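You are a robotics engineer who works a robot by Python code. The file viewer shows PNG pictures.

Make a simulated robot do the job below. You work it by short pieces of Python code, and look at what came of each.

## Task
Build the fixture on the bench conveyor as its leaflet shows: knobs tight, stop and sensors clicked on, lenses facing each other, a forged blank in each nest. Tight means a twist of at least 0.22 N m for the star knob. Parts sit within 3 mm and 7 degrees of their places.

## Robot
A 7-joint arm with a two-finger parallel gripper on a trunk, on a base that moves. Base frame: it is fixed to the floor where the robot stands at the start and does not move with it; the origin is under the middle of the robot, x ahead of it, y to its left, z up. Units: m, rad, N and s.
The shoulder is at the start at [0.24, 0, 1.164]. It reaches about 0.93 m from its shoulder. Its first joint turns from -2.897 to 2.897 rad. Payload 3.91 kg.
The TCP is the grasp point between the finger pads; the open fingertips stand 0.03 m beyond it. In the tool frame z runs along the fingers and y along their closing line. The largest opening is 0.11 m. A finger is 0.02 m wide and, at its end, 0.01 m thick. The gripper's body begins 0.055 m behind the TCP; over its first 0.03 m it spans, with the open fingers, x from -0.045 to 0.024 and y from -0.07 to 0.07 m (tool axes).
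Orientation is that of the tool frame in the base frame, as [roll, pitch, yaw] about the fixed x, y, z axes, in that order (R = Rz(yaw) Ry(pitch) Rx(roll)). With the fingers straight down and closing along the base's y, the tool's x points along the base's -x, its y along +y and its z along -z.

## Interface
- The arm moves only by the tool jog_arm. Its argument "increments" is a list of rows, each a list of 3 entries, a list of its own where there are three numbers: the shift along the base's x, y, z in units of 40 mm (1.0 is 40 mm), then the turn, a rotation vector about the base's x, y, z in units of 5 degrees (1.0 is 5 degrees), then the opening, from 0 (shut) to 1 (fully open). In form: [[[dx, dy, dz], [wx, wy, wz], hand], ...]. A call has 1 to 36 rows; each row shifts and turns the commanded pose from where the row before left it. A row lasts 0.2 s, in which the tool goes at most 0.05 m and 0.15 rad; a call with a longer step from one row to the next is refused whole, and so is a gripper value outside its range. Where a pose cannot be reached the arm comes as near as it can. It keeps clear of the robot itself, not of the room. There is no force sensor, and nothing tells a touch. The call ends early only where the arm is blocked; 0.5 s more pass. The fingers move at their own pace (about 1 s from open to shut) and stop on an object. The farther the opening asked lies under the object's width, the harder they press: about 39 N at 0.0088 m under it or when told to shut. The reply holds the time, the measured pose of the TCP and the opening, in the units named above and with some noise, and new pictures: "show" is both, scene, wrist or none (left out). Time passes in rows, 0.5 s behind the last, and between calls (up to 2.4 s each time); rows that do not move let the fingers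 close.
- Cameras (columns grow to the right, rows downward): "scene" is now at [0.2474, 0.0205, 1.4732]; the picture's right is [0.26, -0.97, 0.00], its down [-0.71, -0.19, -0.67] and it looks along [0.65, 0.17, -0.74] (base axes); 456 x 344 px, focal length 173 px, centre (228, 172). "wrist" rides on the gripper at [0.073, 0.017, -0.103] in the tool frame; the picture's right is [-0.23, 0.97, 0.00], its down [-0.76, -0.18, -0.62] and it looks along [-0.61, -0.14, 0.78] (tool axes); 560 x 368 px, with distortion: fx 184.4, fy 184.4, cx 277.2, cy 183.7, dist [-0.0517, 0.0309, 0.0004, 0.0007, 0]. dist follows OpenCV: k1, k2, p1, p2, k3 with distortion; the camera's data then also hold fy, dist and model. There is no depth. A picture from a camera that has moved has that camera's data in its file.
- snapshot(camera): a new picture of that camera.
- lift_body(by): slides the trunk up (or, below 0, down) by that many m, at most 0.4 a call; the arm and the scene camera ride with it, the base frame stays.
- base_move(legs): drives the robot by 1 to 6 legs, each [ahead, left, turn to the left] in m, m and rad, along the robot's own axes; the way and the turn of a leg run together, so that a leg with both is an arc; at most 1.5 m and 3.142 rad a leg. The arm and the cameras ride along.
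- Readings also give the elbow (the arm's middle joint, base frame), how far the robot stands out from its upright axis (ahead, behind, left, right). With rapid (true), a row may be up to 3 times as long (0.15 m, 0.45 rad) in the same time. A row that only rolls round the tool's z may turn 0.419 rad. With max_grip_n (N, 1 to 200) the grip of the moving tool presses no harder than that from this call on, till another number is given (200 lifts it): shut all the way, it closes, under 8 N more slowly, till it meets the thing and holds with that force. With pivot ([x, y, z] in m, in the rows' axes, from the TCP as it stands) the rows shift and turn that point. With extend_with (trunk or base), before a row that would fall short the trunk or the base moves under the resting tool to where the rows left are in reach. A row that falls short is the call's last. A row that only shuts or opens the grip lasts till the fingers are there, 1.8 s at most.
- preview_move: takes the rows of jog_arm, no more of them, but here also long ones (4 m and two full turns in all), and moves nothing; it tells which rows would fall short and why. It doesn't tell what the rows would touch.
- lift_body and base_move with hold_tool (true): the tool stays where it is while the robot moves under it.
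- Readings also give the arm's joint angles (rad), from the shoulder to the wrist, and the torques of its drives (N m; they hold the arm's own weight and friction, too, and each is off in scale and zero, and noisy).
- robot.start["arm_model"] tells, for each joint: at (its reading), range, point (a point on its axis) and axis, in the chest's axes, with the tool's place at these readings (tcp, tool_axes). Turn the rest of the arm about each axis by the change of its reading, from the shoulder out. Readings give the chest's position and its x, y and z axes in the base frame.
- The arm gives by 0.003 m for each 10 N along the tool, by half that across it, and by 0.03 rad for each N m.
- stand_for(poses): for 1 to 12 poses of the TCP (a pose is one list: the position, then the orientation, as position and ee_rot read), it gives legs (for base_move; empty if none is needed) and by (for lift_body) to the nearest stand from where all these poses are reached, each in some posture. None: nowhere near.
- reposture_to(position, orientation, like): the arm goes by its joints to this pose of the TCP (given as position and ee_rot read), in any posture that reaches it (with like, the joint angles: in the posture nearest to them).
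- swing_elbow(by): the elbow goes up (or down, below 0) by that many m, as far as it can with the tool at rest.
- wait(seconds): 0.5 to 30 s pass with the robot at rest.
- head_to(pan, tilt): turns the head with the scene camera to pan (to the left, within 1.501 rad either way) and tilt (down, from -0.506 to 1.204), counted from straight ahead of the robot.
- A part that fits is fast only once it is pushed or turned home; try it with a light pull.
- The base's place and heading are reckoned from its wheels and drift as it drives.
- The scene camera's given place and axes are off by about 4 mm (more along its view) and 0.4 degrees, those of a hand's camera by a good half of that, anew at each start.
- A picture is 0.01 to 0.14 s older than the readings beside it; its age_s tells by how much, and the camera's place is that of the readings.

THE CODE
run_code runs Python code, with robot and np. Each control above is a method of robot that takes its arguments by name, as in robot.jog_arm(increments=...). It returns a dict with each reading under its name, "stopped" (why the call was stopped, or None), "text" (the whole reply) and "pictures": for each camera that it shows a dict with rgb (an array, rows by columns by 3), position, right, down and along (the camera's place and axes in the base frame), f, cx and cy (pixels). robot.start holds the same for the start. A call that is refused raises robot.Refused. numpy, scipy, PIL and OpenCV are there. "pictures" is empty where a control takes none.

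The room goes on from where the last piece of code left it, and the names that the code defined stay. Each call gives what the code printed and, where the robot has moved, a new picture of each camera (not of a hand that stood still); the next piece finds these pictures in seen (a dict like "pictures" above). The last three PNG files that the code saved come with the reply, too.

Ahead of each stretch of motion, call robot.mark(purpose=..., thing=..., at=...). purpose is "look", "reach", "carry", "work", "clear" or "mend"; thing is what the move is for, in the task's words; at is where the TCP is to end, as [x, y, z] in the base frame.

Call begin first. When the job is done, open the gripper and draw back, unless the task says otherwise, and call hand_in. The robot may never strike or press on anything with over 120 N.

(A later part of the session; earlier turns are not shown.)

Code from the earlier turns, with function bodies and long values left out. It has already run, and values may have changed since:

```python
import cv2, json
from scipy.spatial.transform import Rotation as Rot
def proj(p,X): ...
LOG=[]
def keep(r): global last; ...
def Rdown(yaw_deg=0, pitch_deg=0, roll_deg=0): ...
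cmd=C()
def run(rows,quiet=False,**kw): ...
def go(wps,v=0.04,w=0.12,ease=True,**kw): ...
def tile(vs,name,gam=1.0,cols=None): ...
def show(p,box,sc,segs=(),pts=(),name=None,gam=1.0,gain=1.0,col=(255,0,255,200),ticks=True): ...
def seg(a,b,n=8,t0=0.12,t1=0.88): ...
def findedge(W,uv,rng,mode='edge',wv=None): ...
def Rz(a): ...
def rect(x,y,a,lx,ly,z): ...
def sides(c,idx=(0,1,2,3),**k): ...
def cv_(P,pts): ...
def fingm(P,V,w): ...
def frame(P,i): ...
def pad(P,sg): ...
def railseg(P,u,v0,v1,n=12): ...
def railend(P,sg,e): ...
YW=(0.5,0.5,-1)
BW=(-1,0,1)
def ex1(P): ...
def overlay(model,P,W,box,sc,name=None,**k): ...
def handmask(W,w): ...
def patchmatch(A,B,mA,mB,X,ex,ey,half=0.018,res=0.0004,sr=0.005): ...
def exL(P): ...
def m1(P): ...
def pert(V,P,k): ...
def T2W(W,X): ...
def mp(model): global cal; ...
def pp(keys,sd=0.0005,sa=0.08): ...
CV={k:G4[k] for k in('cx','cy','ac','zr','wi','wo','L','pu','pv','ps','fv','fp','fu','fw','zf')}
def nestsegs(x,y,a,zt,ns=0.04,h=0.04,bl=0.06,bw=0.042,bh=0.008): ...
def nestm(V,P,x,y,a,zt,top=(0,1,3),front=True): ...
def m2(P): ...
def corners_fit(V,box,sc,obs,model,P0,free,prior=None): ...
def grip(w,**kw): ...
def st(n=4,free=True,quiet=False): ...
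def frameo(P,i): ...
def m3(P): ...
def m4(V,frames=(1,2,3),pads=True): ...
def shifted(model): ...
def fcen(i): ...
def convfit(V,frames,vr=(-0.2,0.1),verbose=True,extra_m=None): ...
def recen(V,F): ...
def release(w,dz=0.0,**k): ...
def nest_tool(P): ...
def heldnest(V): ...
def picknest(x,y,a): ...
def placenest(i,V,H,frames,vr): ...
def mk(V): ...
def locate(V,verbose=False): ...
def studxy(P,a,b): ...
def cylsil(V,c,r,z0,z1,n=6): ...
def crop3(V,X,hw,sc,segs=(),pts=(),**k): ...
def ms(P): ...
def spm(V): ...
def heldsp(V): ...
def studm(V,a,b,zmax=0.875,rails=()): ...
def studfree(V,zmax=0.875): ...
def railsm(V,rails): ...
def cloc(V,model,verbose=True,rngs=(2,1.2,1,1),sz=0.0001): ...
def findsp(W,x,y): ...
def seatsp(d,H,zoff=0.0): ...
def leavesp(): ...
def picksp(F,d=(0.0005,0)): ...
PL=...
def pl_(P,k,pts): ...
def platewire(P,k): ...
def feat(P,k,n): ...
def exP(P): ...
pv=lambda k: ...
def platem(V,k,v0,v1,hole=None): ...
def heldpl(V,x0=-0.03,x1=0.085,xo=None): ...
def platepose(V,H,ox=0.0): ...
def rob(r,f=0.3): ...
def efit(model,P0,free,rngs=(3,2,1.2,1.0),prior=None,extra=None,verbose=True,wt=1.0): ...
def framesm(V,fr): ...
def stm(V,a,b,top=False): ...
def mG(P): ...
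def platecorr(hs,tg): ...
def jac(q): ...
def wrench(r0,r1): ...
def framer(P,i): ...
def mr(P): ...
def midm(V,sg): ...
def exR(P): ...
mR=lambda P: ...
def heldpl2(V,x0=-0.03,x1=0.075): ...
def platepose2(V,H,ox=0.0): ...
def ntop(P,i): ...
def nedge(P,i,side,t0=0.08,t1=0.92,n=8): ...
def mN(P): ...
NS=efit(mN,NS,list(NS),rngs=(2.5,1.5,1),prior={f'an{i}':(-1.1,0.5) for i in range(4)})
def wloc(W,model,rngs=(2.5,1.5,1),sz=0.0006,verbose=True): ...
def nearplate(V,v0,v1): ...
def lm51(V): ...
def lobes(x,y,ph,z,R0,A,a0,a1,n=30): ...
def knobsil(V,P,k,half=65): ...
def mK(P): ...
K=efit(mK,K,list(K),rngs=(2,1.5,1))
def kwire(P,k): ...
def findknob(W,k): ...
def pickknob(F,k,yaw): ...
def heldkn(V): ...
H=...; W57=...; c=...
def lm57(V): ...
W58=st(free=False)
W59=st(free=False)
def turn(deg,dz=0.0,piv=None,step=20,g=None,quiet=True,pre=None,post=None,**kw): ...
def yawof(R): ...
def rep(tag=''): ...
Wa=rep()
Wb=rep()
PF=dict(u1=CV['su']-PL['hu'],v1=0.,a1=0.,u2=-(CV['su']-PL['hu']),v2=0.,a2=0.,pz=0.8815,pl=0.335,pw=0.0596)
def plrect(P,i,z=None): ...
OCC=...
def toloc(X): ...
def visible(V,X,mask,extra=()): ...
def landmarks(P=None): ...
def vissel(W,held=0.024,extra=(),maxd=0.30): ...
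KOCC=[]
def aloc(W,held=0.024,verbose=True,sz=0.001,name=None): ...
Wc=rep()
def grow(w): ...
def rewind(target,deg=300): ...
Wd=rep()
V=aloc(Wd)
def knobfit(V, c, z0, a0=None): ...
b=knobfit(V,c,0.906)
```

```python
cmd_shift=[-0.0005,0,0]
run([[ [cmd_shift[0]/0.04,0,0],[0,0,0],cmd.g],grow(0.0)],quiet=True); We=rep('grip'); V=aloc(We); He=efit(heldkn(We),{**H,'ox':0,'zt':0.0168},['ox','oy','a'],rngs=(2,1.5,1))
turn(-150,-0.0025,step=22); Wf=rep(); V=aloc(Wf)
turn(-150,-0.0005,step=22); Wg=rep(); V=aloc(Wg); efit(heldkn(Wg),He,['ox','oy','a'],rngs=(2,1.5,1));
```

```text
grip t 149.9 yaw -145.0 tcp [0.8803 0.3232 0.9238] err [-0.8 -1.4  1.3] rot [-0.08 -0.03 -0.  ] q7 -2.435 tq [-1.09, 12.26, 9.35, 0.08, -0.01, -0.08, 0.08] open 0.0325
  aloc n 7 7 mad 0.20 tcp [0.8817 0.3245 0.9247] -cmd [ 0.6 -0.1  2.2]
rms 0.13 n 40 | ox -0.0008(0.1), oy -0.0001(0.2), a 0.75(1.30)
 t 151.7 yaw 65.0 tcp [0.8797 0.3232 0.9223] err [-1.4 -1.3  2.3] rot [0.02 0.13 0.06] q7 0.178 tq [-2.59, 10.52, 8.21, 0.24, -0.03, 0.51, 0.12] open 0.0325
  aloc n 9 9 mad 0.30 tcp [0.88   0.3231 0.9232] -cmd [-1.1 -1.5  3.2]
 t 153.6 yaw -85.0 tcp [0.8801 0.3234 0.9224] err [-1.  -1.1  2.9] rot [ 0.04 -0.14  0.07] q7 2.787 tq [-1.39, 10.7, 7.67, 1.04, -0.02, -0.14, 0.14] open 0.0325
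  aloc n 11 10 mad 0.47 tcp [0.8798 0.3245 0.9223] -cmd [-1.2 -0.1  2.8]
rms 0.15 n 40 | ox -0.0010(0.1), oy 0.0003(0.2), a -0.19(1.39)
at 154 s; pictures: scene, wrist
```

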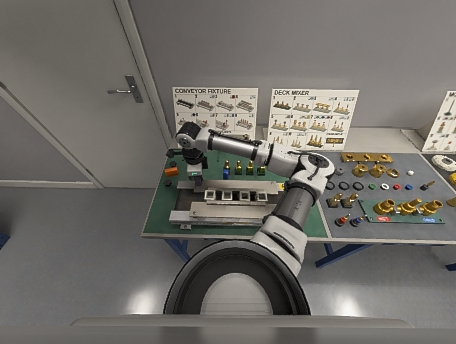

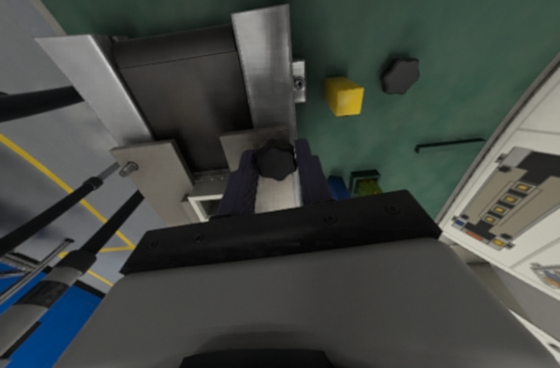

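```python
rewind([c[0]+0.0010,c[1]+0.0006,0.9215]); Wd2=rep(); V=aloc(Wd2)
b=knobfit(V,c,0.906,35)
print(np.abs(Wd2['f32']-Wd['f32']).mean())
tile([show(Wd,(215,95,335,205),6,gam=0.6),show(V,(215,95,335,205),6,[m[1] for m in b[2](b[1])],gam=0.6)],'a.png');
```

```text
t 157.5 yaw -145.0 tcp [0.8804 0.3246 0.9215] err [-1.1 -0.2 -0. ] rot [-0.23 -0.05  0.27] q7 -2.436 tq [-1.46, 11.85, 9.12, 0.35, -0.04, -0.01, 0.11] open 0.0465
  aloc n 8 8 mad 0.10 tcp [0.8817 0.3253 0.9231] -cmd [0.2 0.4 1.6]
  knob top z 0.9061 lobe 33.5 score 0.48
6.609898
at 157 s; pictures: scene, wrist, a.png
```

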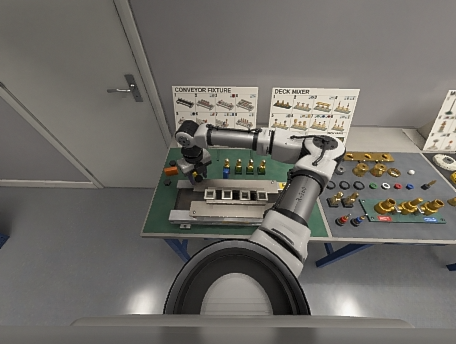

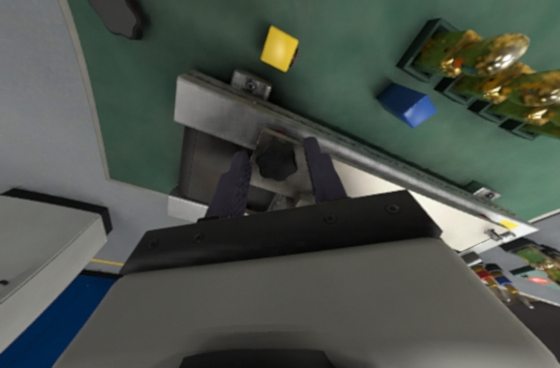

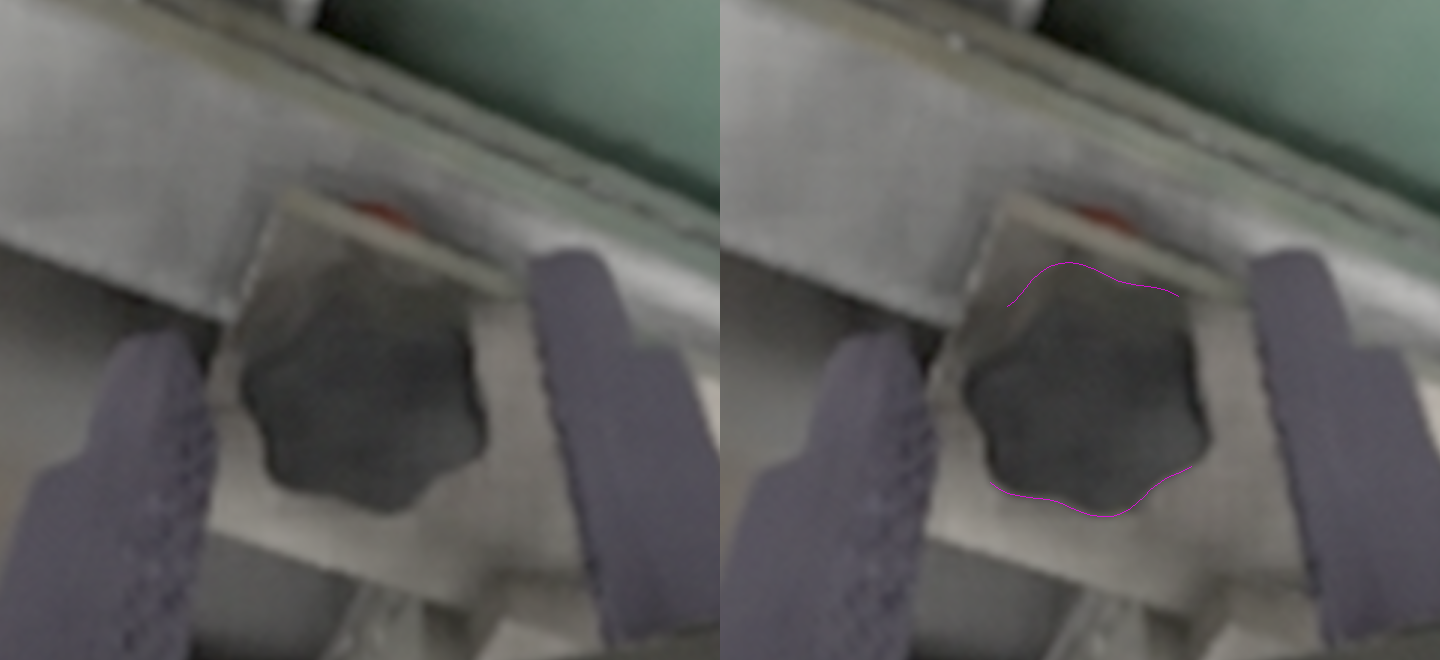

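```python
def tq7(): return last['joint torques'][6]
run([[[-0.0004/0.04,-0.0003/0.04,0],[0,0,0],cmd.g],grow(0.0)],quiet=True,max_grip_n=16); We=rep('grip'); He=efit(heldkn(We),{**H,'ox':0,'zt':0.0168},['ox','oy','a'],rngs=(2,1.5,1))
turn(-300,-0.0015,step=23.5); Wg=rep(); efit(heldkn(Wg),He,['ox','oy','a'],rngs=(2,1.5,1));
if tq7()<0.22:
    rewind([c[0]+0.0006,c[1]+0.0003,0.9203]); Wd3=rep(); V=aloc(Wd3)
    b=knobfit(V,c,0.905,35)
```

```text
grip t 158.9 yaw -145.0 tcp [0.8805 0.3243 0.9215] err [-0.5 -0.2  0. ] rot [-0.24 -0.07  0.25] q7 -2.436 tq [-1.21, 12.04, 9.35, 0.26, 0.16, 0.09, 0.02] open 0.033
rms 0.12 n 34 | ox -0.0015(0.1), oy 0.0004(0.3), a 1.17(1.24)
 t 162.0 yaw -85.0 tcp [0.8801 0.3242 0.9217] err [-1.  -0.4  1.7] rot [ 0.06 -0.04  0.01] q7 2.789 tq [-0.96, 11.83, 9.58, 0.95, -0.08, -0.2, 0.11] open 0.033
rms 0.15 n 42 | ox -0.0015(0.1), oy 0.0001(0.2), a 0.10(1.40)
 t 165.9 yaw -145.0 tcp [0.8794 0.3242 0.9218] err [-1.7 -0.3  1.5] rot [-0.21  0.07  0.47] q7 -2.442 tq [-0.71, 11.68, 9.32, 0.19, 0.01, -0.15, 0.12] open 0.0457
  aloc n 8 8 mad 0.12 tcp [0.8807 0.3246 0.9222] -cmd [-0.4  0.1  1.9]
  knob top z 0.9051 lobe 33.5 score 0.58
at 166 s; pictures: scene, wrist
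```

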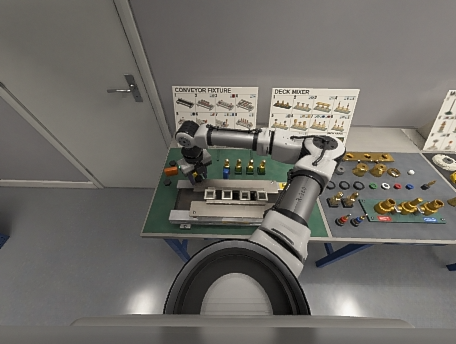

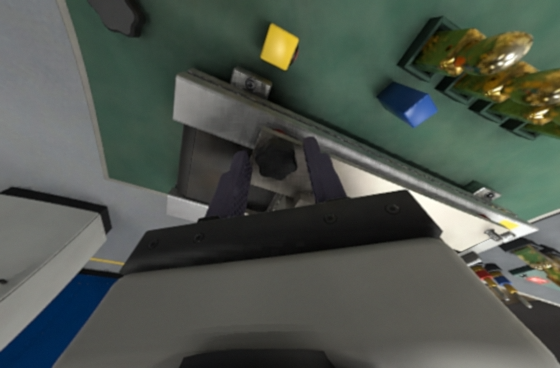

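```python
def stroke(parts,dz=-0.001,lim=0.25):
    run([grow(0.0)],quiet=True); W=rep('grip'); He=efit(heldkn(W),{**H,'ox':-0.0005,'zt':0.0168,'a':0},['ox','oy','a'],rngs=(2,1.5,1),verbose=False)
    for d in parts:
        turn(-d,dz*d/300,step=23.5); W=rep(); Hh=efit(heldkn(W),He,['ox','oy','a'],rngs=(2,1.5,1),verbose=False); print('    in hand ox %.4f a %.1f (was %.1f)'%(Hh['ox'],Hh['a'],He['a']),Hh['_res'])
        if tq7()>lim or abs(Hh['a']-He['a'])>5: return True,W
    return False,W
done,W=stroke([300])
if not done:
    rewind([c[0]+0.0008,c[1]+0.0003,0.9193]); Wd4=rep(); V=aloc(Wd4); b=knobfit(V,c,0.904,35)
    done,W=stroke([150,150])
print(done)
```

```text
grip t 167.1 yaw -145.0 tcp [0.8803 0.3232 0.9223] err [-0.8 -1.3  2. ] rot [-0.37  0.05 -0.02] q7 -2.433 tq [-2.79, 11.18, 9.84, 0.23, 0.05, 0.51, 0.07] open 0.0326
 t 170.3 yaw -85.0 tcp [0.8806 0.3237 0.9195] err [-0.5 -0.8  0.2] rot [ 0.15 -0.07 -0.12] q7 2.787 tq [-2.57, 11.46, 9.9, 1.12, 0.05, 0.44, 0.12] open 0.0326
    in hand ox -0.0000 a 1.0 (was 1.1) [-0.37, -0.21]
 t 174.0 yaw -145.0 tcp [0.8803 0.3239 0.9195] err [-0.8 -0.7  0.2] rot [-0.31  0.07  0.39] q7 -2.438 tq [-1.53, 11.9, 9.25, -0.05, 0.09, -0.13, 0.07] open 0.0457
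  aloc n 8 8 mad 0.10 tcp [0.8809 0.3248 0.9205] -cmd [-0.2  0.2  1.2]
  knob top z 0.9038 lobe 32.5 score 0.57
grip t 175.2 yaw -145.0 tcp [0.8804 0.3233 0.9192] err [-0.7 -1.2 -0.1] rot [0.06 0.03 0.03] q7 -2.436 tq [-1.3, 12.38, 9.3, 0.09, 0.02, -0.02, 0.05] open 0.0328
 t 177.1 yaw 65.0 tcp [0.88   0.3235 0.9192] err [-1.1 -1.   0.4] rot [-0.14 -0.05  0.08] q7 0.18 tq [-2.2, 11.47, 9.98, 0.51, -0.02, 0.63, 0.15] open 0.0328
    in hand ox -0.0009 a 1.1 (was 1.6) [-0.3, -0.27]
 t 178.9 yaw -85.0 tcp [0.8809 0.3239 0.9188] err [-0.1 -0.6  0.5] rot [0.04 0.11 0.58] q7 2.777 tq [-0.51, 12.38, 10.08, 0.01, -0.7, 0.11, 0.35] open 0.0329
    in hand ox -0.0019 a -4.4 (was 1.6) [-0.21, -0.15]
True
at 179 s; pictures: scene, wrist
```

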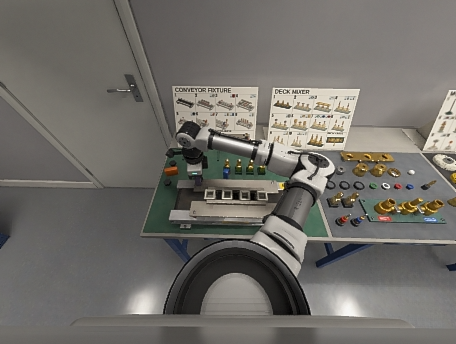

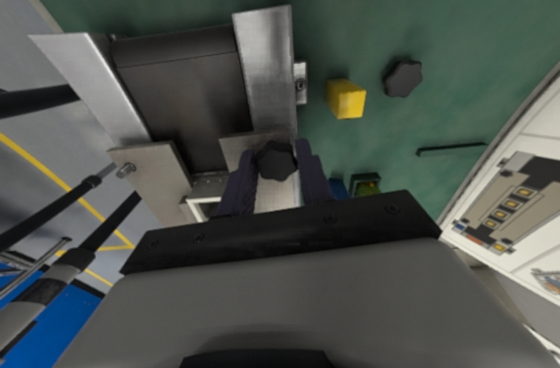

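```python
Wp=W
turn(-9,0,step=4.5,pre=[grow(0.0)],max_grip_n=28); W=rep(); Hh=efit(heldkn(W),{**H,'ox':-0.0019,'zt':0.0168,'a':-4.4},['ox','oy','a'],rngs=(2,1.5,1))
print([r['joint torques'][6] for r in LOG[-16:]])
tile([show(Wp,(235,115,315,195),7,gam=0.6),show(W,(235,115,315,195),7,[m[1] for m in heldkn(W)(Hh)],gam=0.6)],'a.png');
```

```text
t 179.8 yaw -94.0 tcp [0.8804 0.3243 0.9187] err [-0.7 -0.2  0.4] rot [0.2  0.13 0.71] q7 2.93 tq [-0.98, 11.55, 9.24, 0.65, 0.02, -0.22, 0.48] open 0.0328
rms 0.10 n 43 | ox -0.0021(0.1), oy -0.0000(0.2), a -11.15(1.24)
[0.12, 0.12, 0.08, 0.12, 0.14, 0.11, 0.02, 0.11, 0.12, 0.07, 0.12, 0.07, 0.05, 0.15, 0.35, 0.48]
at 180 s; pictures: scene, wrist, a.png
```

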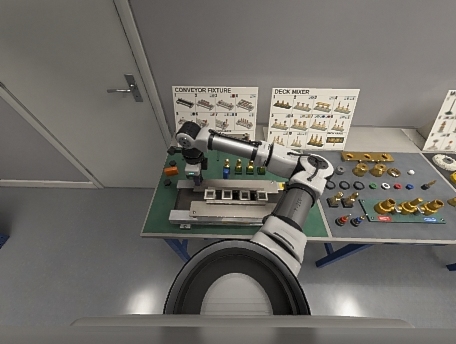

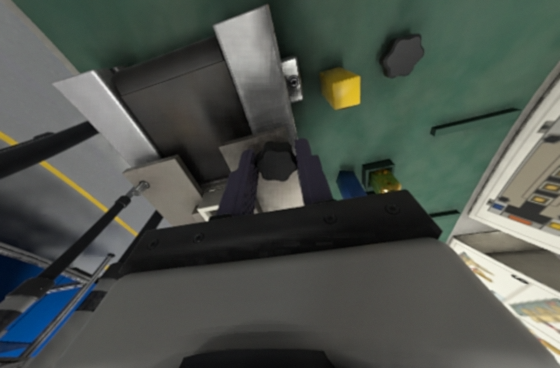

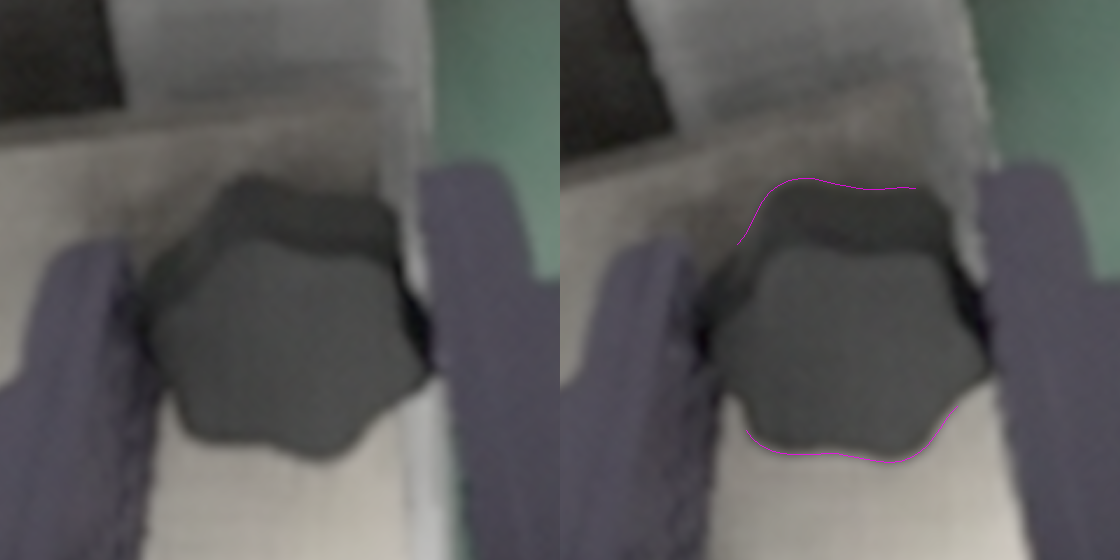

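```python
def kocc(a,b): 
    u,v=a*0.07,b*0.15; return (u-0.017,u+0.017,v-0.017,v+0.017,0.88,0.905)
KOCC.append(kocc(1,1))
def leaveknob(nm):
    p=cmd.p.copy(); robot.mark(purpose='clear',thing=nm,at=[p[0],p[1],0.95])
    run([grow(0.048)],quiet=True,max_grip_n=30); return p
p=leaveknob('star knob')
x,y,a=K['xB'],K['yB'],K['aB']
robot.mark(purpose='reach',thing='second star knob',at=[x,y,0.839])
wp=[([p[0],p[1],0.948],Rdown(-85)),([0.94,0.338,0.955],Rdown(-20)),([x-0.004,y-0.001,0.925],Rdown(a-10)),([x,y,0.905],Rdown(a)),([x,y,0.88],None,None,0.025)]
go(wp,w=0.145)
W60=st()
F=findknob(W60,'B')
show(W60,(170,40,390,220),4,kwire(F,'B'),name='a.png',gam=0.7);
```

```text
t 184.9 pos [1.0115 0.3551 0.8805] err mm [0.7 0.7 0.5] rot err deg [-0.07  0.09  0.02] open 0.0476
   q [0.476, 1.443, -1.63, 1.499, 1.449, -1.506, 0.084] tq [-1.09, 15.46, 9.79, 0.94, -0.05, -0.01, 0.12] elb [0.7952, 0.0667, 1.1134] chz 1.1609
est [1.0113 0.355  0.8796] cam-cmd [ 0.7  0.7 -1.7] read-cmd [0.7 0.7 0.5] rot [-0.04  0.09  0.03]
rms 0.16 n 44 | xB 1.0097(0.1), yB 0.3552(0.1), aB 53.72(1.19)
[-0.08, 0.07, 0.18]
at 185 s; pictures: scene, wrist, a.png
```

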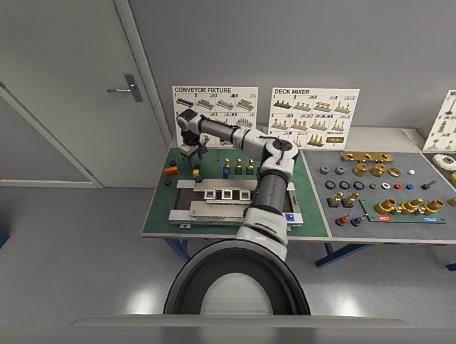

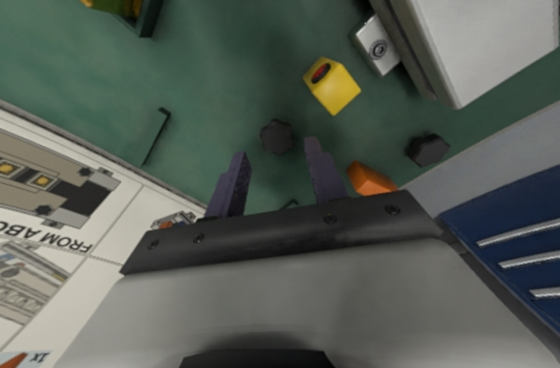

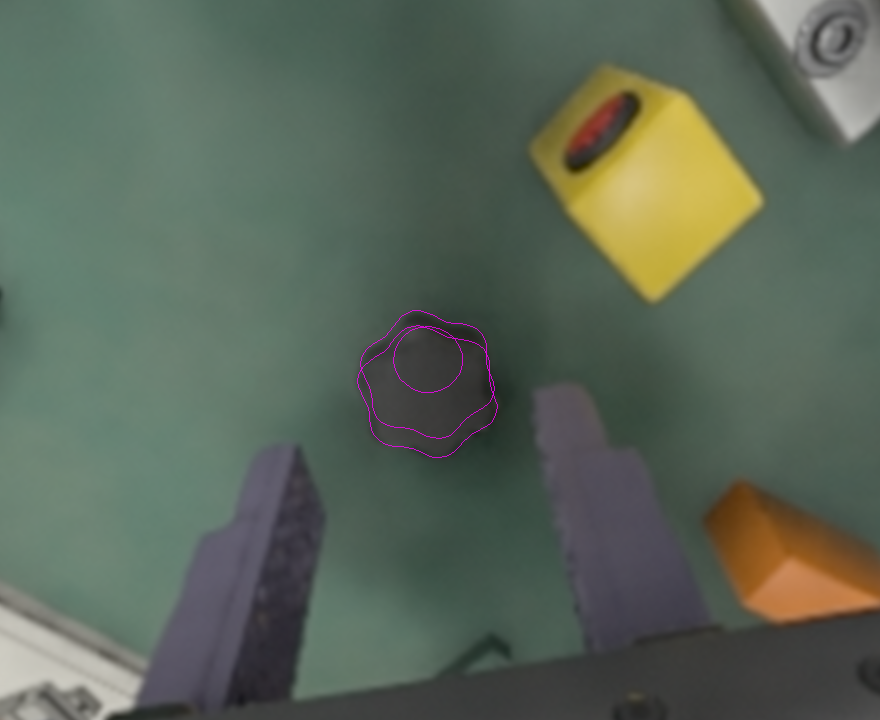

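```python
def pickknob(F,k,yaw,Wh):
    e=Wh['tp']-cmd.p
    x,y=F['x'+k]-0.6*e[0],F['y'+k]-0.6*e[1]
    go([([x,y,0.86],Rdown(yaw)),([x,y,0.839],None)],v=0.018,quiet=True)
    W=st(quiet=True); F2=findknob(W,k)
    o=W['tR'].T@(np.array([F2['x'+k],F2['y'+k],K['kz']])-W['tp']); print('in tool',o)
    if np.abs(o[:2]).max()>0.004 or None in F2['_res']: return None,W
    grip(0.0,quiet=True); print('open',last['opening'])
    return (o if 0.027<last['opening']<0.035 else None),st(quiet=True)
o,W61=pickknob(F,'B',54,W60)
if o is not None:
    H=efit(heldkn(W61),dict(ox=o[0],oy=0,a=0,zt=o[2]),['ox','oy','a'],rngs=(2,1.2,1)); print(H['_res'])
    c=studxy(CV,1,-1); p=cmd.p.copy(); Y0=185
    c2=c-(Rdown(Y0)@[H['ox'],0,0])[:2]+[0.0006,0.0003]
    robot.mark(purpose='carry',thing='second star knob',at=[*c,0.925])
    go([([p[0],p[1],0.90],None),([0.995,0.32,0.95],Rdown(66)),([0.94,0.17,0.965],Rdown(125)),([*(c2+[0.008,0.02]),0.957],Rdown(Y0-8)),([*c2,0.95],Rdown(Y0)),([*c2,0.941],None,None,0.02)],w=0.145)
    W62=st()
    H=efit(heldkn(W62),H,['ox','oy','a'],rngs=(1.5,1)); print(H['_res'])
    V=aloc(W62,name='a.png'); d=c-T2W(V,[H['ox'],0,0.038])[:2]; print(d*1e3,last['joint angles'])
```

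```text
rms 0.14 n 36 | xB 1.0105(0.1), yB 0.3555(0.1), aB 53.10(1.11)
[-0.1, 0.2, -0.0]
in tool [-0.0012  0.0005  0.0175]
open 0.0327
rms 0.15 n 35 | ox -0.0013(0.1), oy 0.0000(0.2), a 2.35(1.26)
[0.09, 0.01]
t 191.3 pos [0.8767 0.0235 0.9411] err mm [ 0.  -1.1  0.1] rot err deg [0.08 0.12 0.1 ] open 0.0327
   q [1.4, 1.524, -1.583, 2.002, 1.525, -1.58, -2.63] tq [-1.17, 12.96, 9.76, 0.42, 0.0, -0.01, 0.12] elb [0.5595, -0.1503, 1.1439] chz 1.161
est [0.8769 0.0242 0.9412] cam-cmd [ 0.3 -1.   0.8] read-cmd [ 0.  -1.1  0.1] rot [0.14 0.13 0.17]
rms 0.20 n 41 | ox -0.0012(0.1), oy 0.0002(0.3), a 1.18(1.62)
[-0.61, -0.28]
  aloc n 15 15 mad 0.10 tcp [0.8768 0.025  0.9395] -cmd [ 0.2  0.4 -1.5]
[-0.884  -0.7909] [1.4, 1.524, -1.583, 2.002, 1.525, -1.58, -2.63]
at 191 s; pictures: scene, wrist, a.png
```

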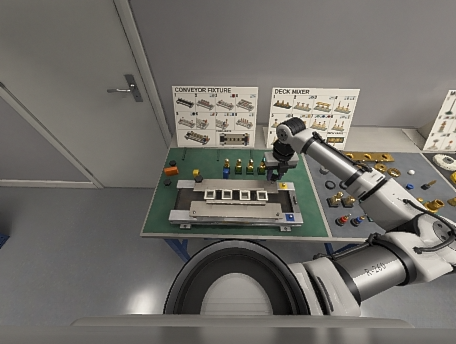

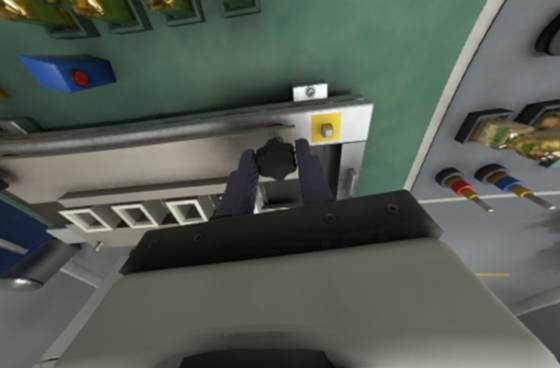

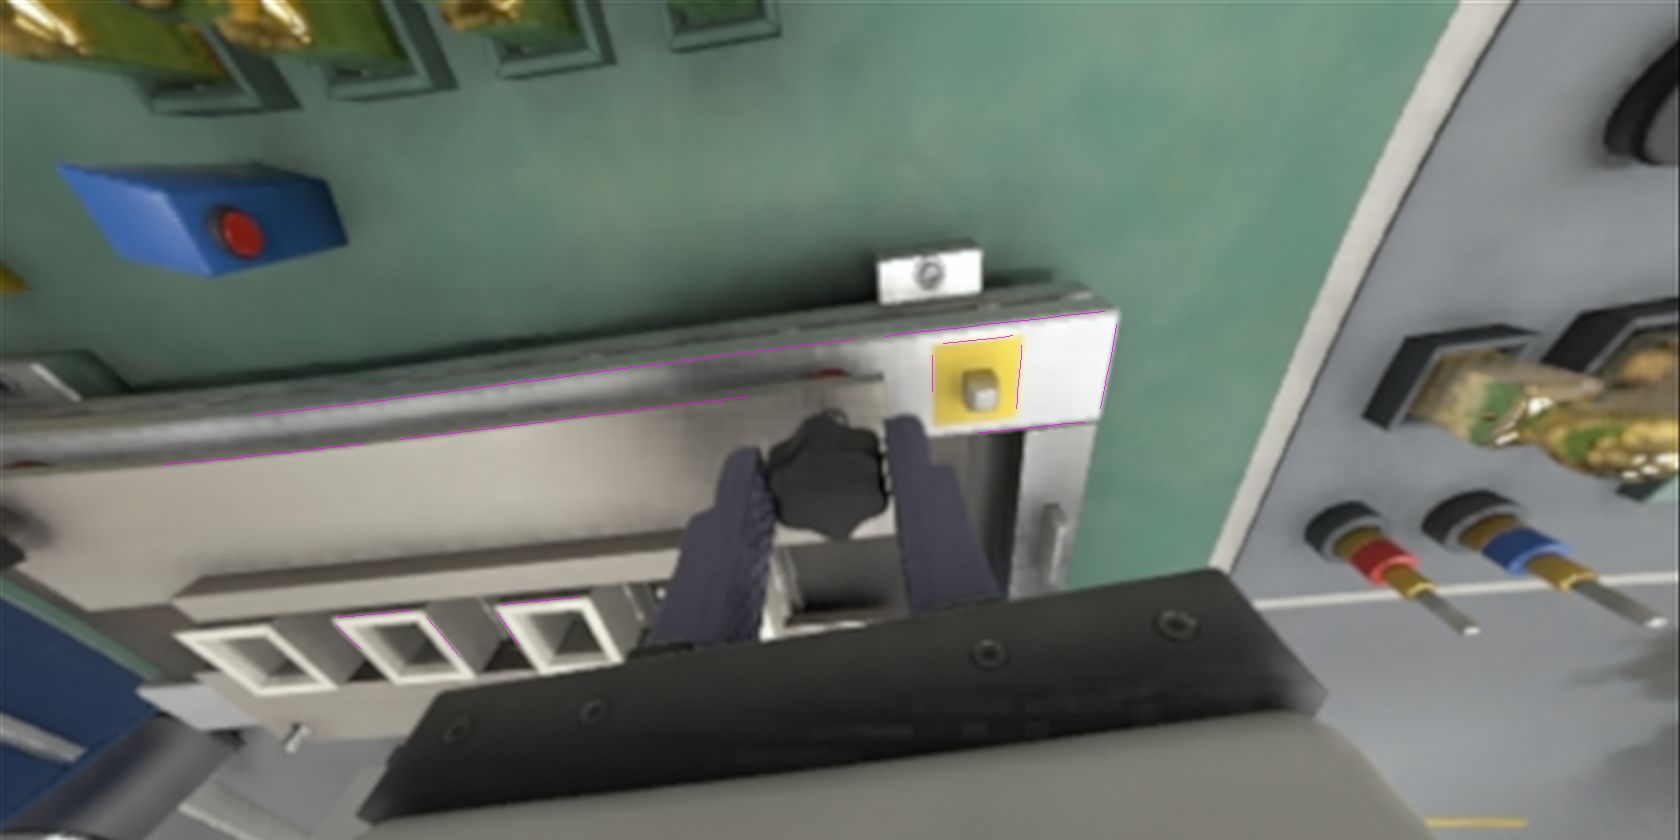

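```python
def startknob(d,H,zt,deg=310):
    p=cmd.p[:2]+d; zc=0.9075+zt
    go([([*p,0.935],None),([*p,zc-0.003],None)],v=0.006,quiet=True)
    W=rep('down'); V=aloc(W); Hh=efit(heldkn(W),H,['ox','oy','a'],rngs=(1.5,1),verbose=False)
    print('   knob top %.4f'%(V['tp'][2]-zt),'ox',round(Hh['ox'],4))
    if not(V['tp'][2]-zt<0.9095 and abs(Hh['ox']-H['ox'])<0.0012): return False
    robot.mark(purpose='work',thing='star knob',at=[*p,0.919])
    piv=cmd.R@[H['ox'],0,0]
    try: turn(-deg,-0.0005,piv=piv,step=22)
    except robot.Refused as e:
        print('refused',e); turn(-deg/2,-0.0003,piv=piv,step=8.5); turn(-deg/2,-0.0002,piv=cmd.R@[H['ox'],0,0],step=8.5)
    W=rep('stroke1'); V=aloc(W); print('   knob top %.4f'%(V['tp'][2]-zt))
    return True
ok=startknob(d*0.8,H,o[2])
```

```text
down t 192.5 yaw -175.0 tcp [0.8748 0.0235 0.9242] err [-1.2 -0.4  2.2] rot [0.18 0.16 0.09] q7 -2.635 tq [-1.29, 10.94, 7.08, -1.07, -0.79, 0.35, 0.03] open 0.0327
  aloc n 13 13 mad 0.15 tcp [0.8754 0.024  0.9241] -cmd [-0.5  0.1  2. ]
   knob top 0.9065 ox -0.0009
stroke1 t 196.0 yaw -125.0 tcp [0.8747 0.0241 0.9229] err [-0.8 -0.7  1.4] rot [-0.05  0.02  0.02] q7 2.756 tq [-1.77, 10.64, 6.99, 1.23, 0.24, -0.05, 0.11] open 0.0327
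  aloc n 11 11 mad 0.10 tcp [0.8752 0.0248 0.9235] -cmd [-0.3 -0.   2. ]
   knob top 0.9060
at 196 s; pictures: scene, wrist
```

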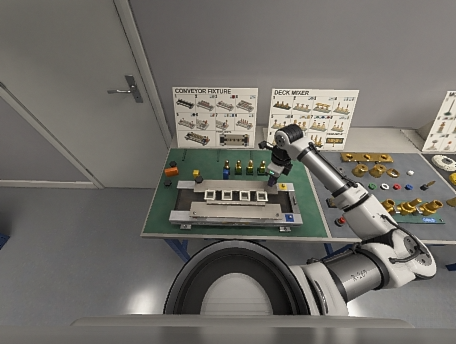

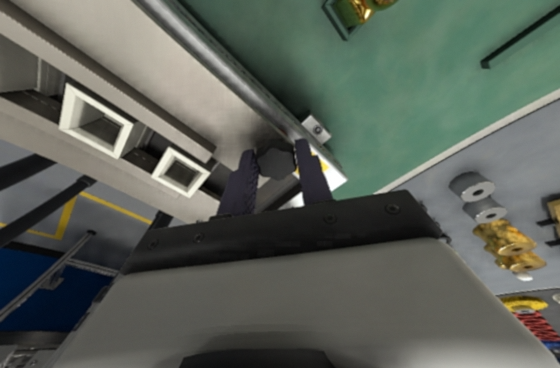

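```python
def cycle(target,back=300,fwd=300,dz=-0.001):
    d=(np.array(target)-cmd.p)/0.04; n=int(np.ceil(back/23.5)); m=int(np.ceil(fwd/23.5))
    rows=[grow(0.046)]+[[(d/n).tolist(),[0,0,back/n/5],0.046/0.11] for i in range(n)]+[grow(0.0)]+[[[0,0,dz/m/0.04],[0,0,-fwd/m/5],0.0] for i in range(m)]
    return run(rows,quiet=True,max_grip_n=30)
def kheight(W,c,z0):
    V=aloc(W,verbose=False); b=knobfit(V,c,z0,yawof(V['tR'])%60); return b[1]['z'],V
zk=0.9062; cc=c+[0.0003,0.0]
for i in range(3):
    cycle([*cc,zk+0.0160]); W=rep('stroke'); zk,V=kheight(W,c,zk-0.001); print('   ',((V['tp']-cmd.p)*1e3).round(1))
    if tq7()>0.22: break
```

```text
stroke t 203.5 yaw -125.0 tcp [0.8743 0.0245 0.9211] err [-0.7  0.4 -0.1] rot [-0.02 -0.   -0.19] q7 2.761 tq [-2.19, 11.91, 10.48, 0.84, -0.38, 0.62, 0.11] open 0.0327
  knob top z 0.9053 lobe 52.1 score 0.50
    [0.1 0.6 0.2]
stroke t 211.2 yaw -125.0 tcp [0.8741 0.0238 0.9198] err [-0.9 -0.4 -0.6] rot [ 0.04 -0.16  0.18] q7 2.756 tq [-1.61, 11.9, 9.16, 1.45, 0.23, -0.09, 0.03] open 0.0327
  knob top z 0.9039 lobe 51.4 score 0.46
    [ 0.   0.4 -0.7]
stroke t 218.5 yaw -125.0 tcp [0.8737 0.0224 0.9191] err [-1.3 -1.8  0.2] rot [-0.2  -0.24 -0.25] q7 2.763 tq [-2.16, 11.05, 9.38, 2.73, 0.46, 0.35, 0.1] open 0.0327
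  knob top z 0.9032 lobe 51.4 score 0.47
    [-0.4  0.1 -0.4]
at 218 s; pictures: scene, wrist
```

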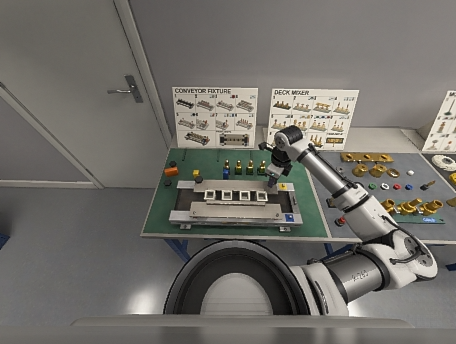

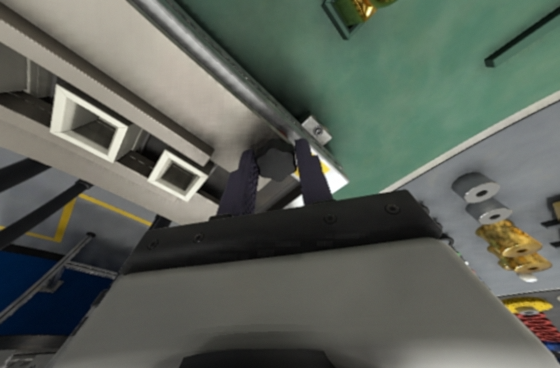

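```python
def finish(cc,zk,first=200,step=35,room=300):
    cycle([*cc,zk+0.0160],300,first,dz=-0.0005); W=rep('last'); done=first
    while tq7()<0.38 and last['joint angles'][6]<2.95-np.radians(8):
        d=min(step if tq7()<0.25 else 12,np.degrees(2.95-last['joint angles'][6])); turn(-d,0,step=12); done+=d; W=rep('more %d'%done)
    return W
W=finish(cc,zk); zk,V=kheight(W,c,0.9028); print(yawof(V['tR'])%60)
```

```text
last t 225.1 yaw -25.0 tcp [0.8734 0.0236 0.9174] err [-1.6 -0.6 -1.2] rot [ 0.38 -0.06 -0.17] q7 1.028 tq [-1.63, 12.08, 10.27, 0.25, -0.18, 0.33, 0.12] open 0.0327
more 235 t 226.0 yaw -60.0 tcp [0.874  0.0235 0.9174] err [-1.  -0.7 -1.3] rot [ 0.26 -0.19  0.53] q7 1.625 tq [-1.88, 11.98, 10.46, 0.5, -0.28, 0.39, 0.18] open 0.0327
more 270 t 226.9 yaw -95.0 tcp [0.8741 0.0266 0.9178] err [-0.9  2.4 -0.9] rot [ 0.03 -0.08  0.73] q7 2.231 tq [-0.89, 12.44, 10.32, 0.25, -0.53, 0.14, 0.4] open 0.0324
code94:22: RuntimeWarning: invalid value encountered in cast
  uv=proj(V,X).round().astype(int); ins=(uv[:,0]>=4)&(uv[:,0]<556)&(uv[:,1]>=4)&(uv[:,1]<364); ok&=ins
  knob top z 0.9026 lobe 35.9 score 0.33
25.891744933954513
at 227 s; pictures: scene, wrist
```

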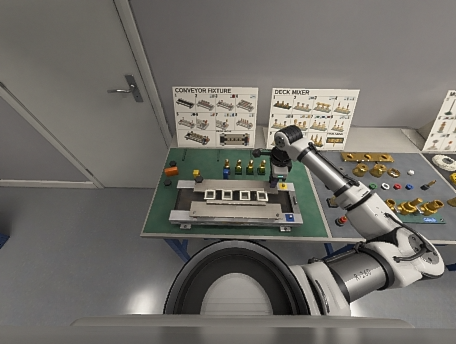

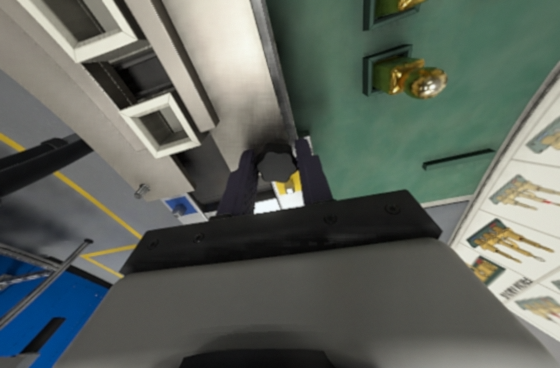

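```python
import warnings; warnings.filterwarnings('ignore')
turn(-12,0,step=6,pre=[grow(0.0)],max_grip_n=200); W=rep(); zk,V=kheight(W,c,0.9026); print(yawof(V['tR'])%60, V['tp']-cmd.p)
```

```text
t 227.8 yaw -107.0 tcp [0.8735 0.0235 0.918 ] err [-1.5 -0.7 -0.7] rot [0.19 0.07 1.09] q7 2.426 tq [-1.74, 11.96, 10.52, 0.88, -0.46, 0.58, 0.65] open 0.0322
  knob top z 0.9028 lobe 32.9 score 0.30
14.10402732797533 [-0.0004  0.0003 -0.0013]
at 228 s; pictures: scene, wrist
```

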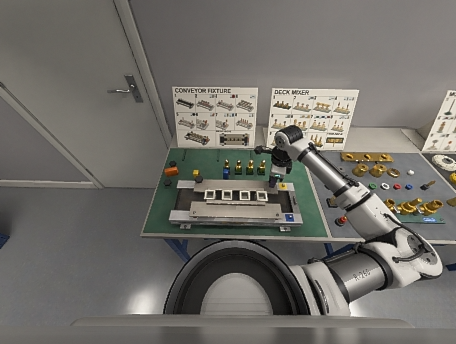

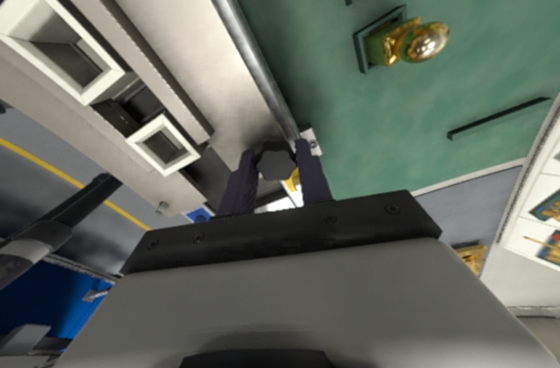

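```python
KOCC.append(kocc(1,-1))
def leaveknob(nm):
    p=cmd.p.copy(); robot.mark(purpose='clear',thing=nm,at=[p[0],p[1],0.95])
    run([grow(0.048)],quiet=True); return p
p=leaveknob('second star knob')
x,y,a=K['xC'],K['yC'],K['aC']
robot.mark(purpose='reach',thing='third star knob',at=[x,y,0.839])
wp=[([p[0],p[1],0.948],Rdown(-98)),([0.92,0.15,0.96],Rdown(-55)),([x-0.01,y-0.025,0.935],Rdown(a-10)),([x,y,0.91],Rdown(a)),([x,y,0.88],None,None,0.025)]
go(wp,w=0.145)
W63=st()
F=findknob(W63,'C')
show(W63,(170,40,390,220),4,kwire(F,'C'),name='a.png',gam=0.7);
```

```text
t 233.2 pos [1.0351 0.4796 0.8803] err mm [ 0.3 -0.5  0.3] rot err deg [-0.03 -0.1   0.09] open 0.0484
   q [0.126, 1.415, -1.56, 1.161, 1.422, -1.518, 0.295] tq [-1.4, 17.92, 8.76, 1.11, -0.03, -0.01, 0.12] elb [0.8212, 0.188, 1.1125] chz 1.1626
est [1.0346 0.4797 0.8797] cam-cmd [-1.4 -1.5 -1. ] read-cmd [ 0.3 -0.5  0.3] rot [-0.04 -0.1   0.1 ]
rms 0.16 n 46 | xC 1.0333(0.1), yC 0.4807(0.1), aC 42.79(1.30)
[-0.12, 0.08, -0.09]
at 233 s; pictures: scene, wrist, a.png
```

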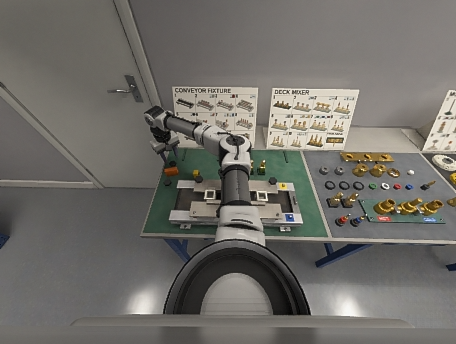

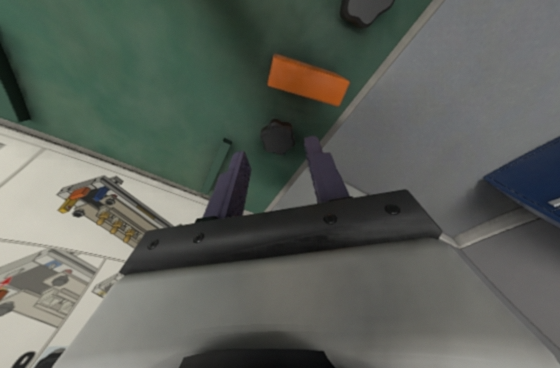

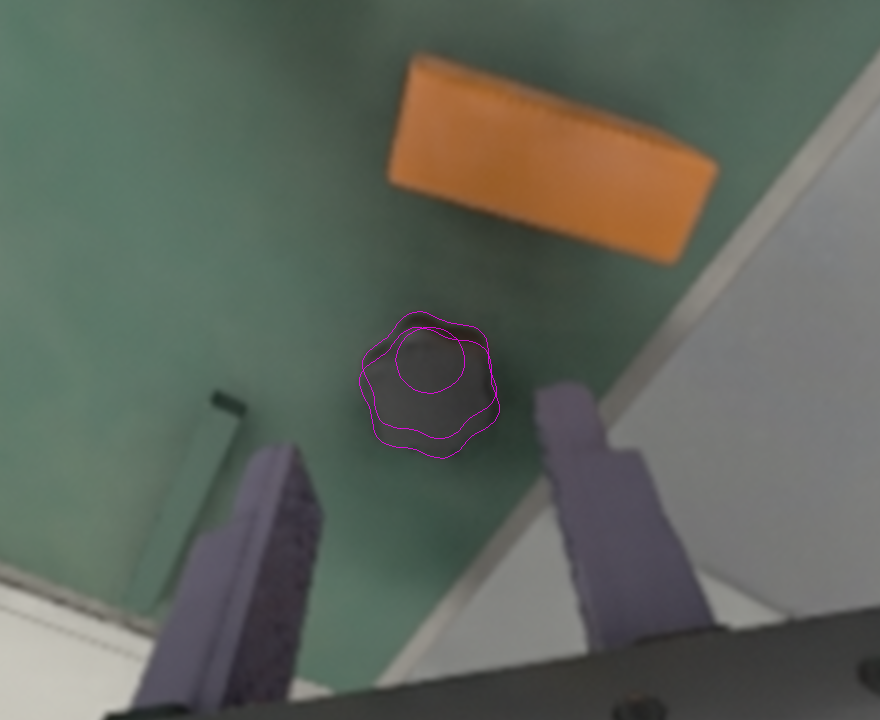

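```python
o,W64=pickknob(F,'C',42.5,W63)
if o is not None:
    H=efit(heldkn(W64),dict(ox=o[0],oy=0,a=0,zt=o[2]),['ox','oy','a'],rngs=(2,1.2,1)); print(H['_res'])
    c=studxy(CV,-1,-1); p=cmd.p.copy(); Y0=190
    c2=c-(Rdown(Y0)@[H['ox'],0,0])[:2]+[0.0006,0.0003]
    robot.mark(purpose='carry',thing='third star knob',at=[*c,0.925])
    go([([p[0],p[1],0.90],None),([1.015,0.45,0.955],Rdown(52)),([0.87,0.24,0.972],Rdown(122)),([*(c2+[0.016,0.025]),0.962],Rdown(Y0-8)),([*c2,0.952],Rdown(Y0)),([*c2,0.941],None,None,0.02)],w=0.145)
    W65=st()
    H=efit(heldkn(W65),H,['ox','oy','a'],rngs=(1.5,1)); print(H['_res'])
    V=aloc(W65,name='a.png'); d=c-T2W(V,[H['ox'],0,0.038])[:2]; print(d*1e3,last['joint angles'])
```

```text
rms 0.16 n 33 | xC 1.0352(0.1), yC 0.4814(0.1), aC 41.51(1.13)
[-0.09, -0.0, 0.04]
in tool [-0.0015 -0.0016  0.016 ]
open 0.0325
rms 0.15 n 38 | ox -0.0011(0.1), oy 0.0004(0.2), a -2.28(1.30)
[-0.35, -0.19]
t 239.9 pos [0.7351 0.0257 0.9417] err mm [-1.8 -1.7  0.7] rot err deg [-0.32 -0.06 -0.09] open 0.0325
   q [1.773, 1.48, -1.587, 2.419, 1.492, -1.63, -2.674] tq [-1.43, 9.74, 8.14, 0.46, 0.01, -0.05, 0.12] elb [0.425, -0.1604, 1.1269] chz 1.1616
est [0.7361 0.0266 0.9412] cam-cmd [-1.3 -1.5  0.3] read-cmd [-1.8 -1.7  0.7] rot [-0.36 -0.08 -0.07]
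rms 0.11 n 42 | ox -0.0013(0.1), oy -0.0002(0.2), a -0.44(1.21)
[-0.2, -0.11]
  aloc n 21 21 mad 0.20 tcp [0.7365 0.0267 0.9413] -cmd [-0.4 -0.6  0.3]
[-0.0959  0.5934] [1.773, 1.48, -1.587, 2.419, 1.492, -1.63, -2.674]
at 240 s; pictures: scene, wrist, a.png
```

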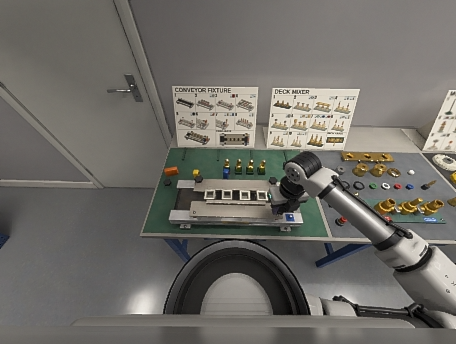

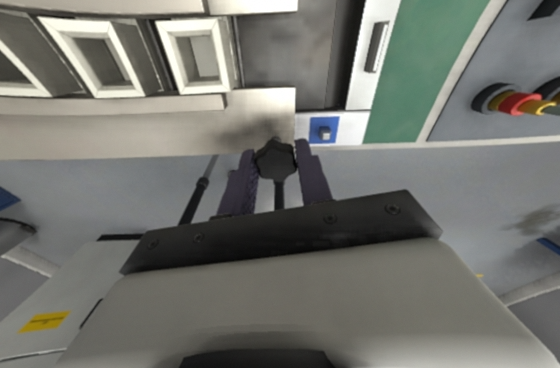

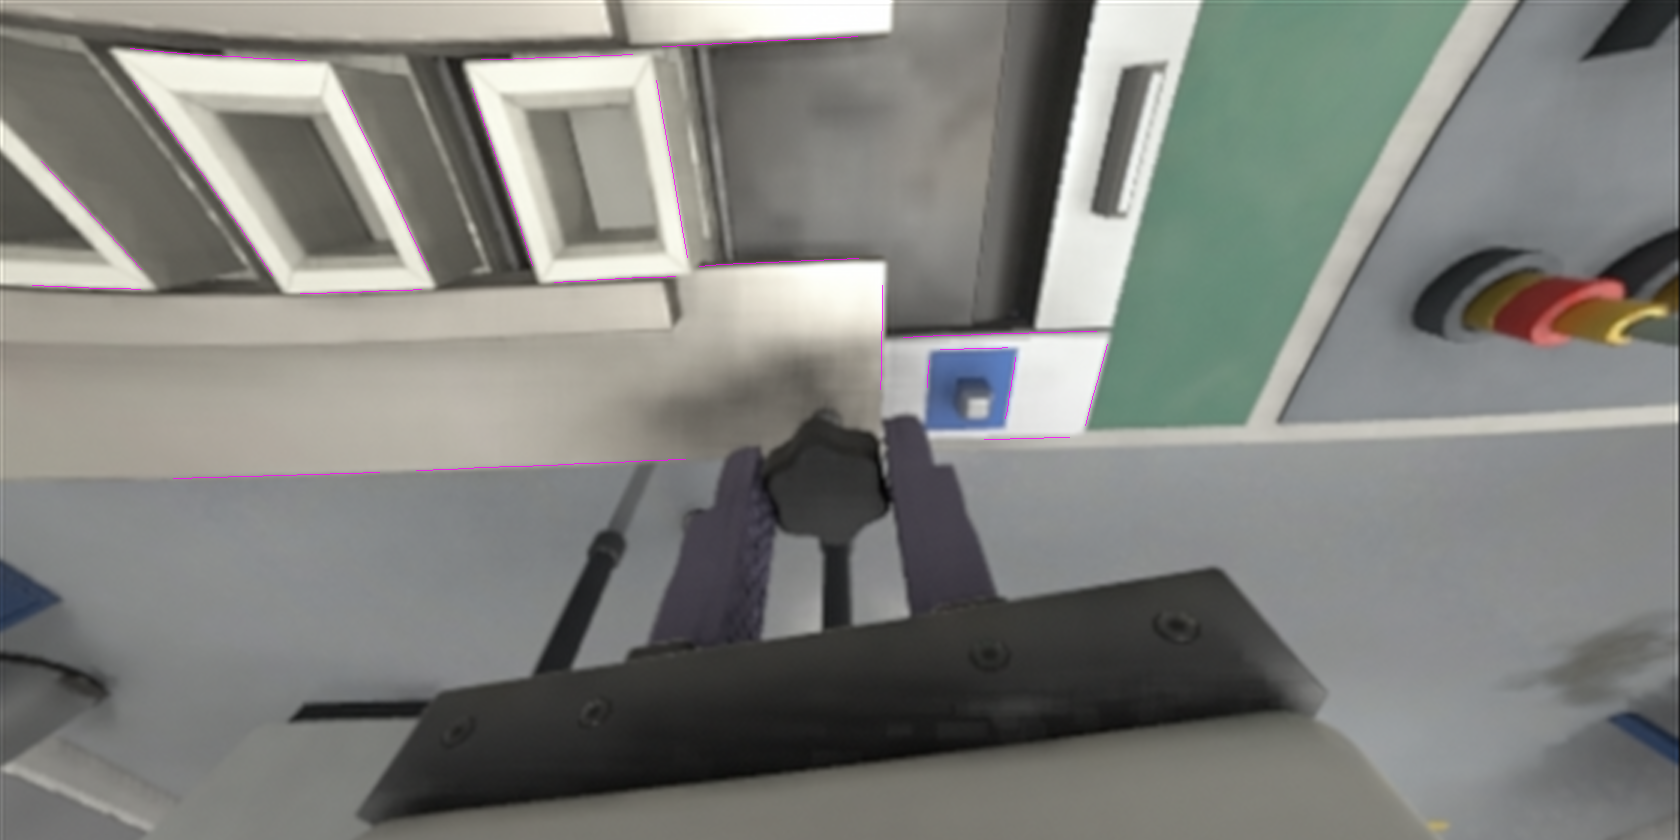

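```python
def cycle(target,back=300,fwd=300,dz=-0.001):
    d=(np.array(target)-cmd.p)/0.04; n=int(np.ceil(back/23.5)); m=int(np.ceil(fwd/23.5))
    rows=[grow(0.046)]+[[(d/n).tolist(),[0,0,back/n/5],0.046/0.11] for i in range(n)]+[grow(0.0)]+[[[0,0,dz/m/0.04],[0,0,-fwd/m/5],0.0] for i in range(m)]
    return run(rows,quiet=True)
def rundown(cc,c):
    zk=0.9062
    for i in range(3):
        cycle([*cc,zk+0.0163]); W=rep('stroke'); zk,V=kheight(W,c,zk-0.001); print('   ',((V['tp']-cmd.p)*1e3).round(1))
        if tq7()>0.25 or abs(zk-(0.9052-0.00104*i))>0.0012: return None
    return zk
ok=startknob(d*0.8,H,o[2])
if ok:
    cc=c+[0.0005,0.0007]; zk=rundown(cc,c)
```

```text
down t 241.1 yaw -170.0 tcp [0.7339 0.0265 0.9224] err [-2.9 -1.4  1.8] rot [-0.48  0.05 -0.11] q7 -2.674 tq [-3.11, 7.89, 6.19, 0.98, 0.15, 1.21, 0.05] open 0.0325
  aloc n 17 17 mad 0.15 tcp [0.7356 0.027  0.9222] -cmd [-1.2 -0.8  1.7]
   knob top 0.9062 ox -0.0011
stroke1 t 244.8 yaw -120.0 tcp [0.7344 0.0269 0.9216] err [-1.8 -1.9  1.6] rot [-0.28 -0.11 -0.01] q7 2.709 tq [-2.17, 7.87, 7.03, 1.44, 0.26, 1.06, 0.1] open 0.0325
  aloc n 10 10 mad 0.30 tcp [0.7352 0.0272 0.9212] -cmd [-1.  -1.5  1.1]
   knob top 0.9051
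stroke t 252.1 yaw -120.0 tcp [0.7344 0.0271 0.9214] err [-1.3 -0.4 -0.1] rot [-0.06  0.    0.12] q7 2.707 tq [-1.55, 8.9, 8.29, 1.31, -0.25, 0.68, 0.12] open 0.0325
  knob top z 0.9052 lobe 59.1 score 0.28
    [-0.2  0.1  0. ]
stroke t 259.4 yaw -120.0 tcp [0.7348 0.028  0.9215] err [-0.9  0.4  1.1] rot [0.1  0.03 0.42] q7 2.698 tq [-0.98, 9.51, 7.63, 0.58, -0.5, 0.11, 0.13] open 0.0325
  knob top z 0.9043 lobe 59.3 score 0.29
    [0.3 0.8 0.6]
stroke t 266.9 yaw -120.0 tcp [0.7354 0.0274 0.9191] err [-0.3 -0.2 -0.5] rot [ 0.09 -0.3   0.1 ] q7 2.704 tq [-1.44, 9.67, 8.07, 0.52, -0.6, -0.08, 0.12] open 0.0325
  knob top z 0.9033 lobe 59.1 score 0.26
    [ 0.3  0.9 -1.6]
at 267 s; pictures: scene, wrist
```

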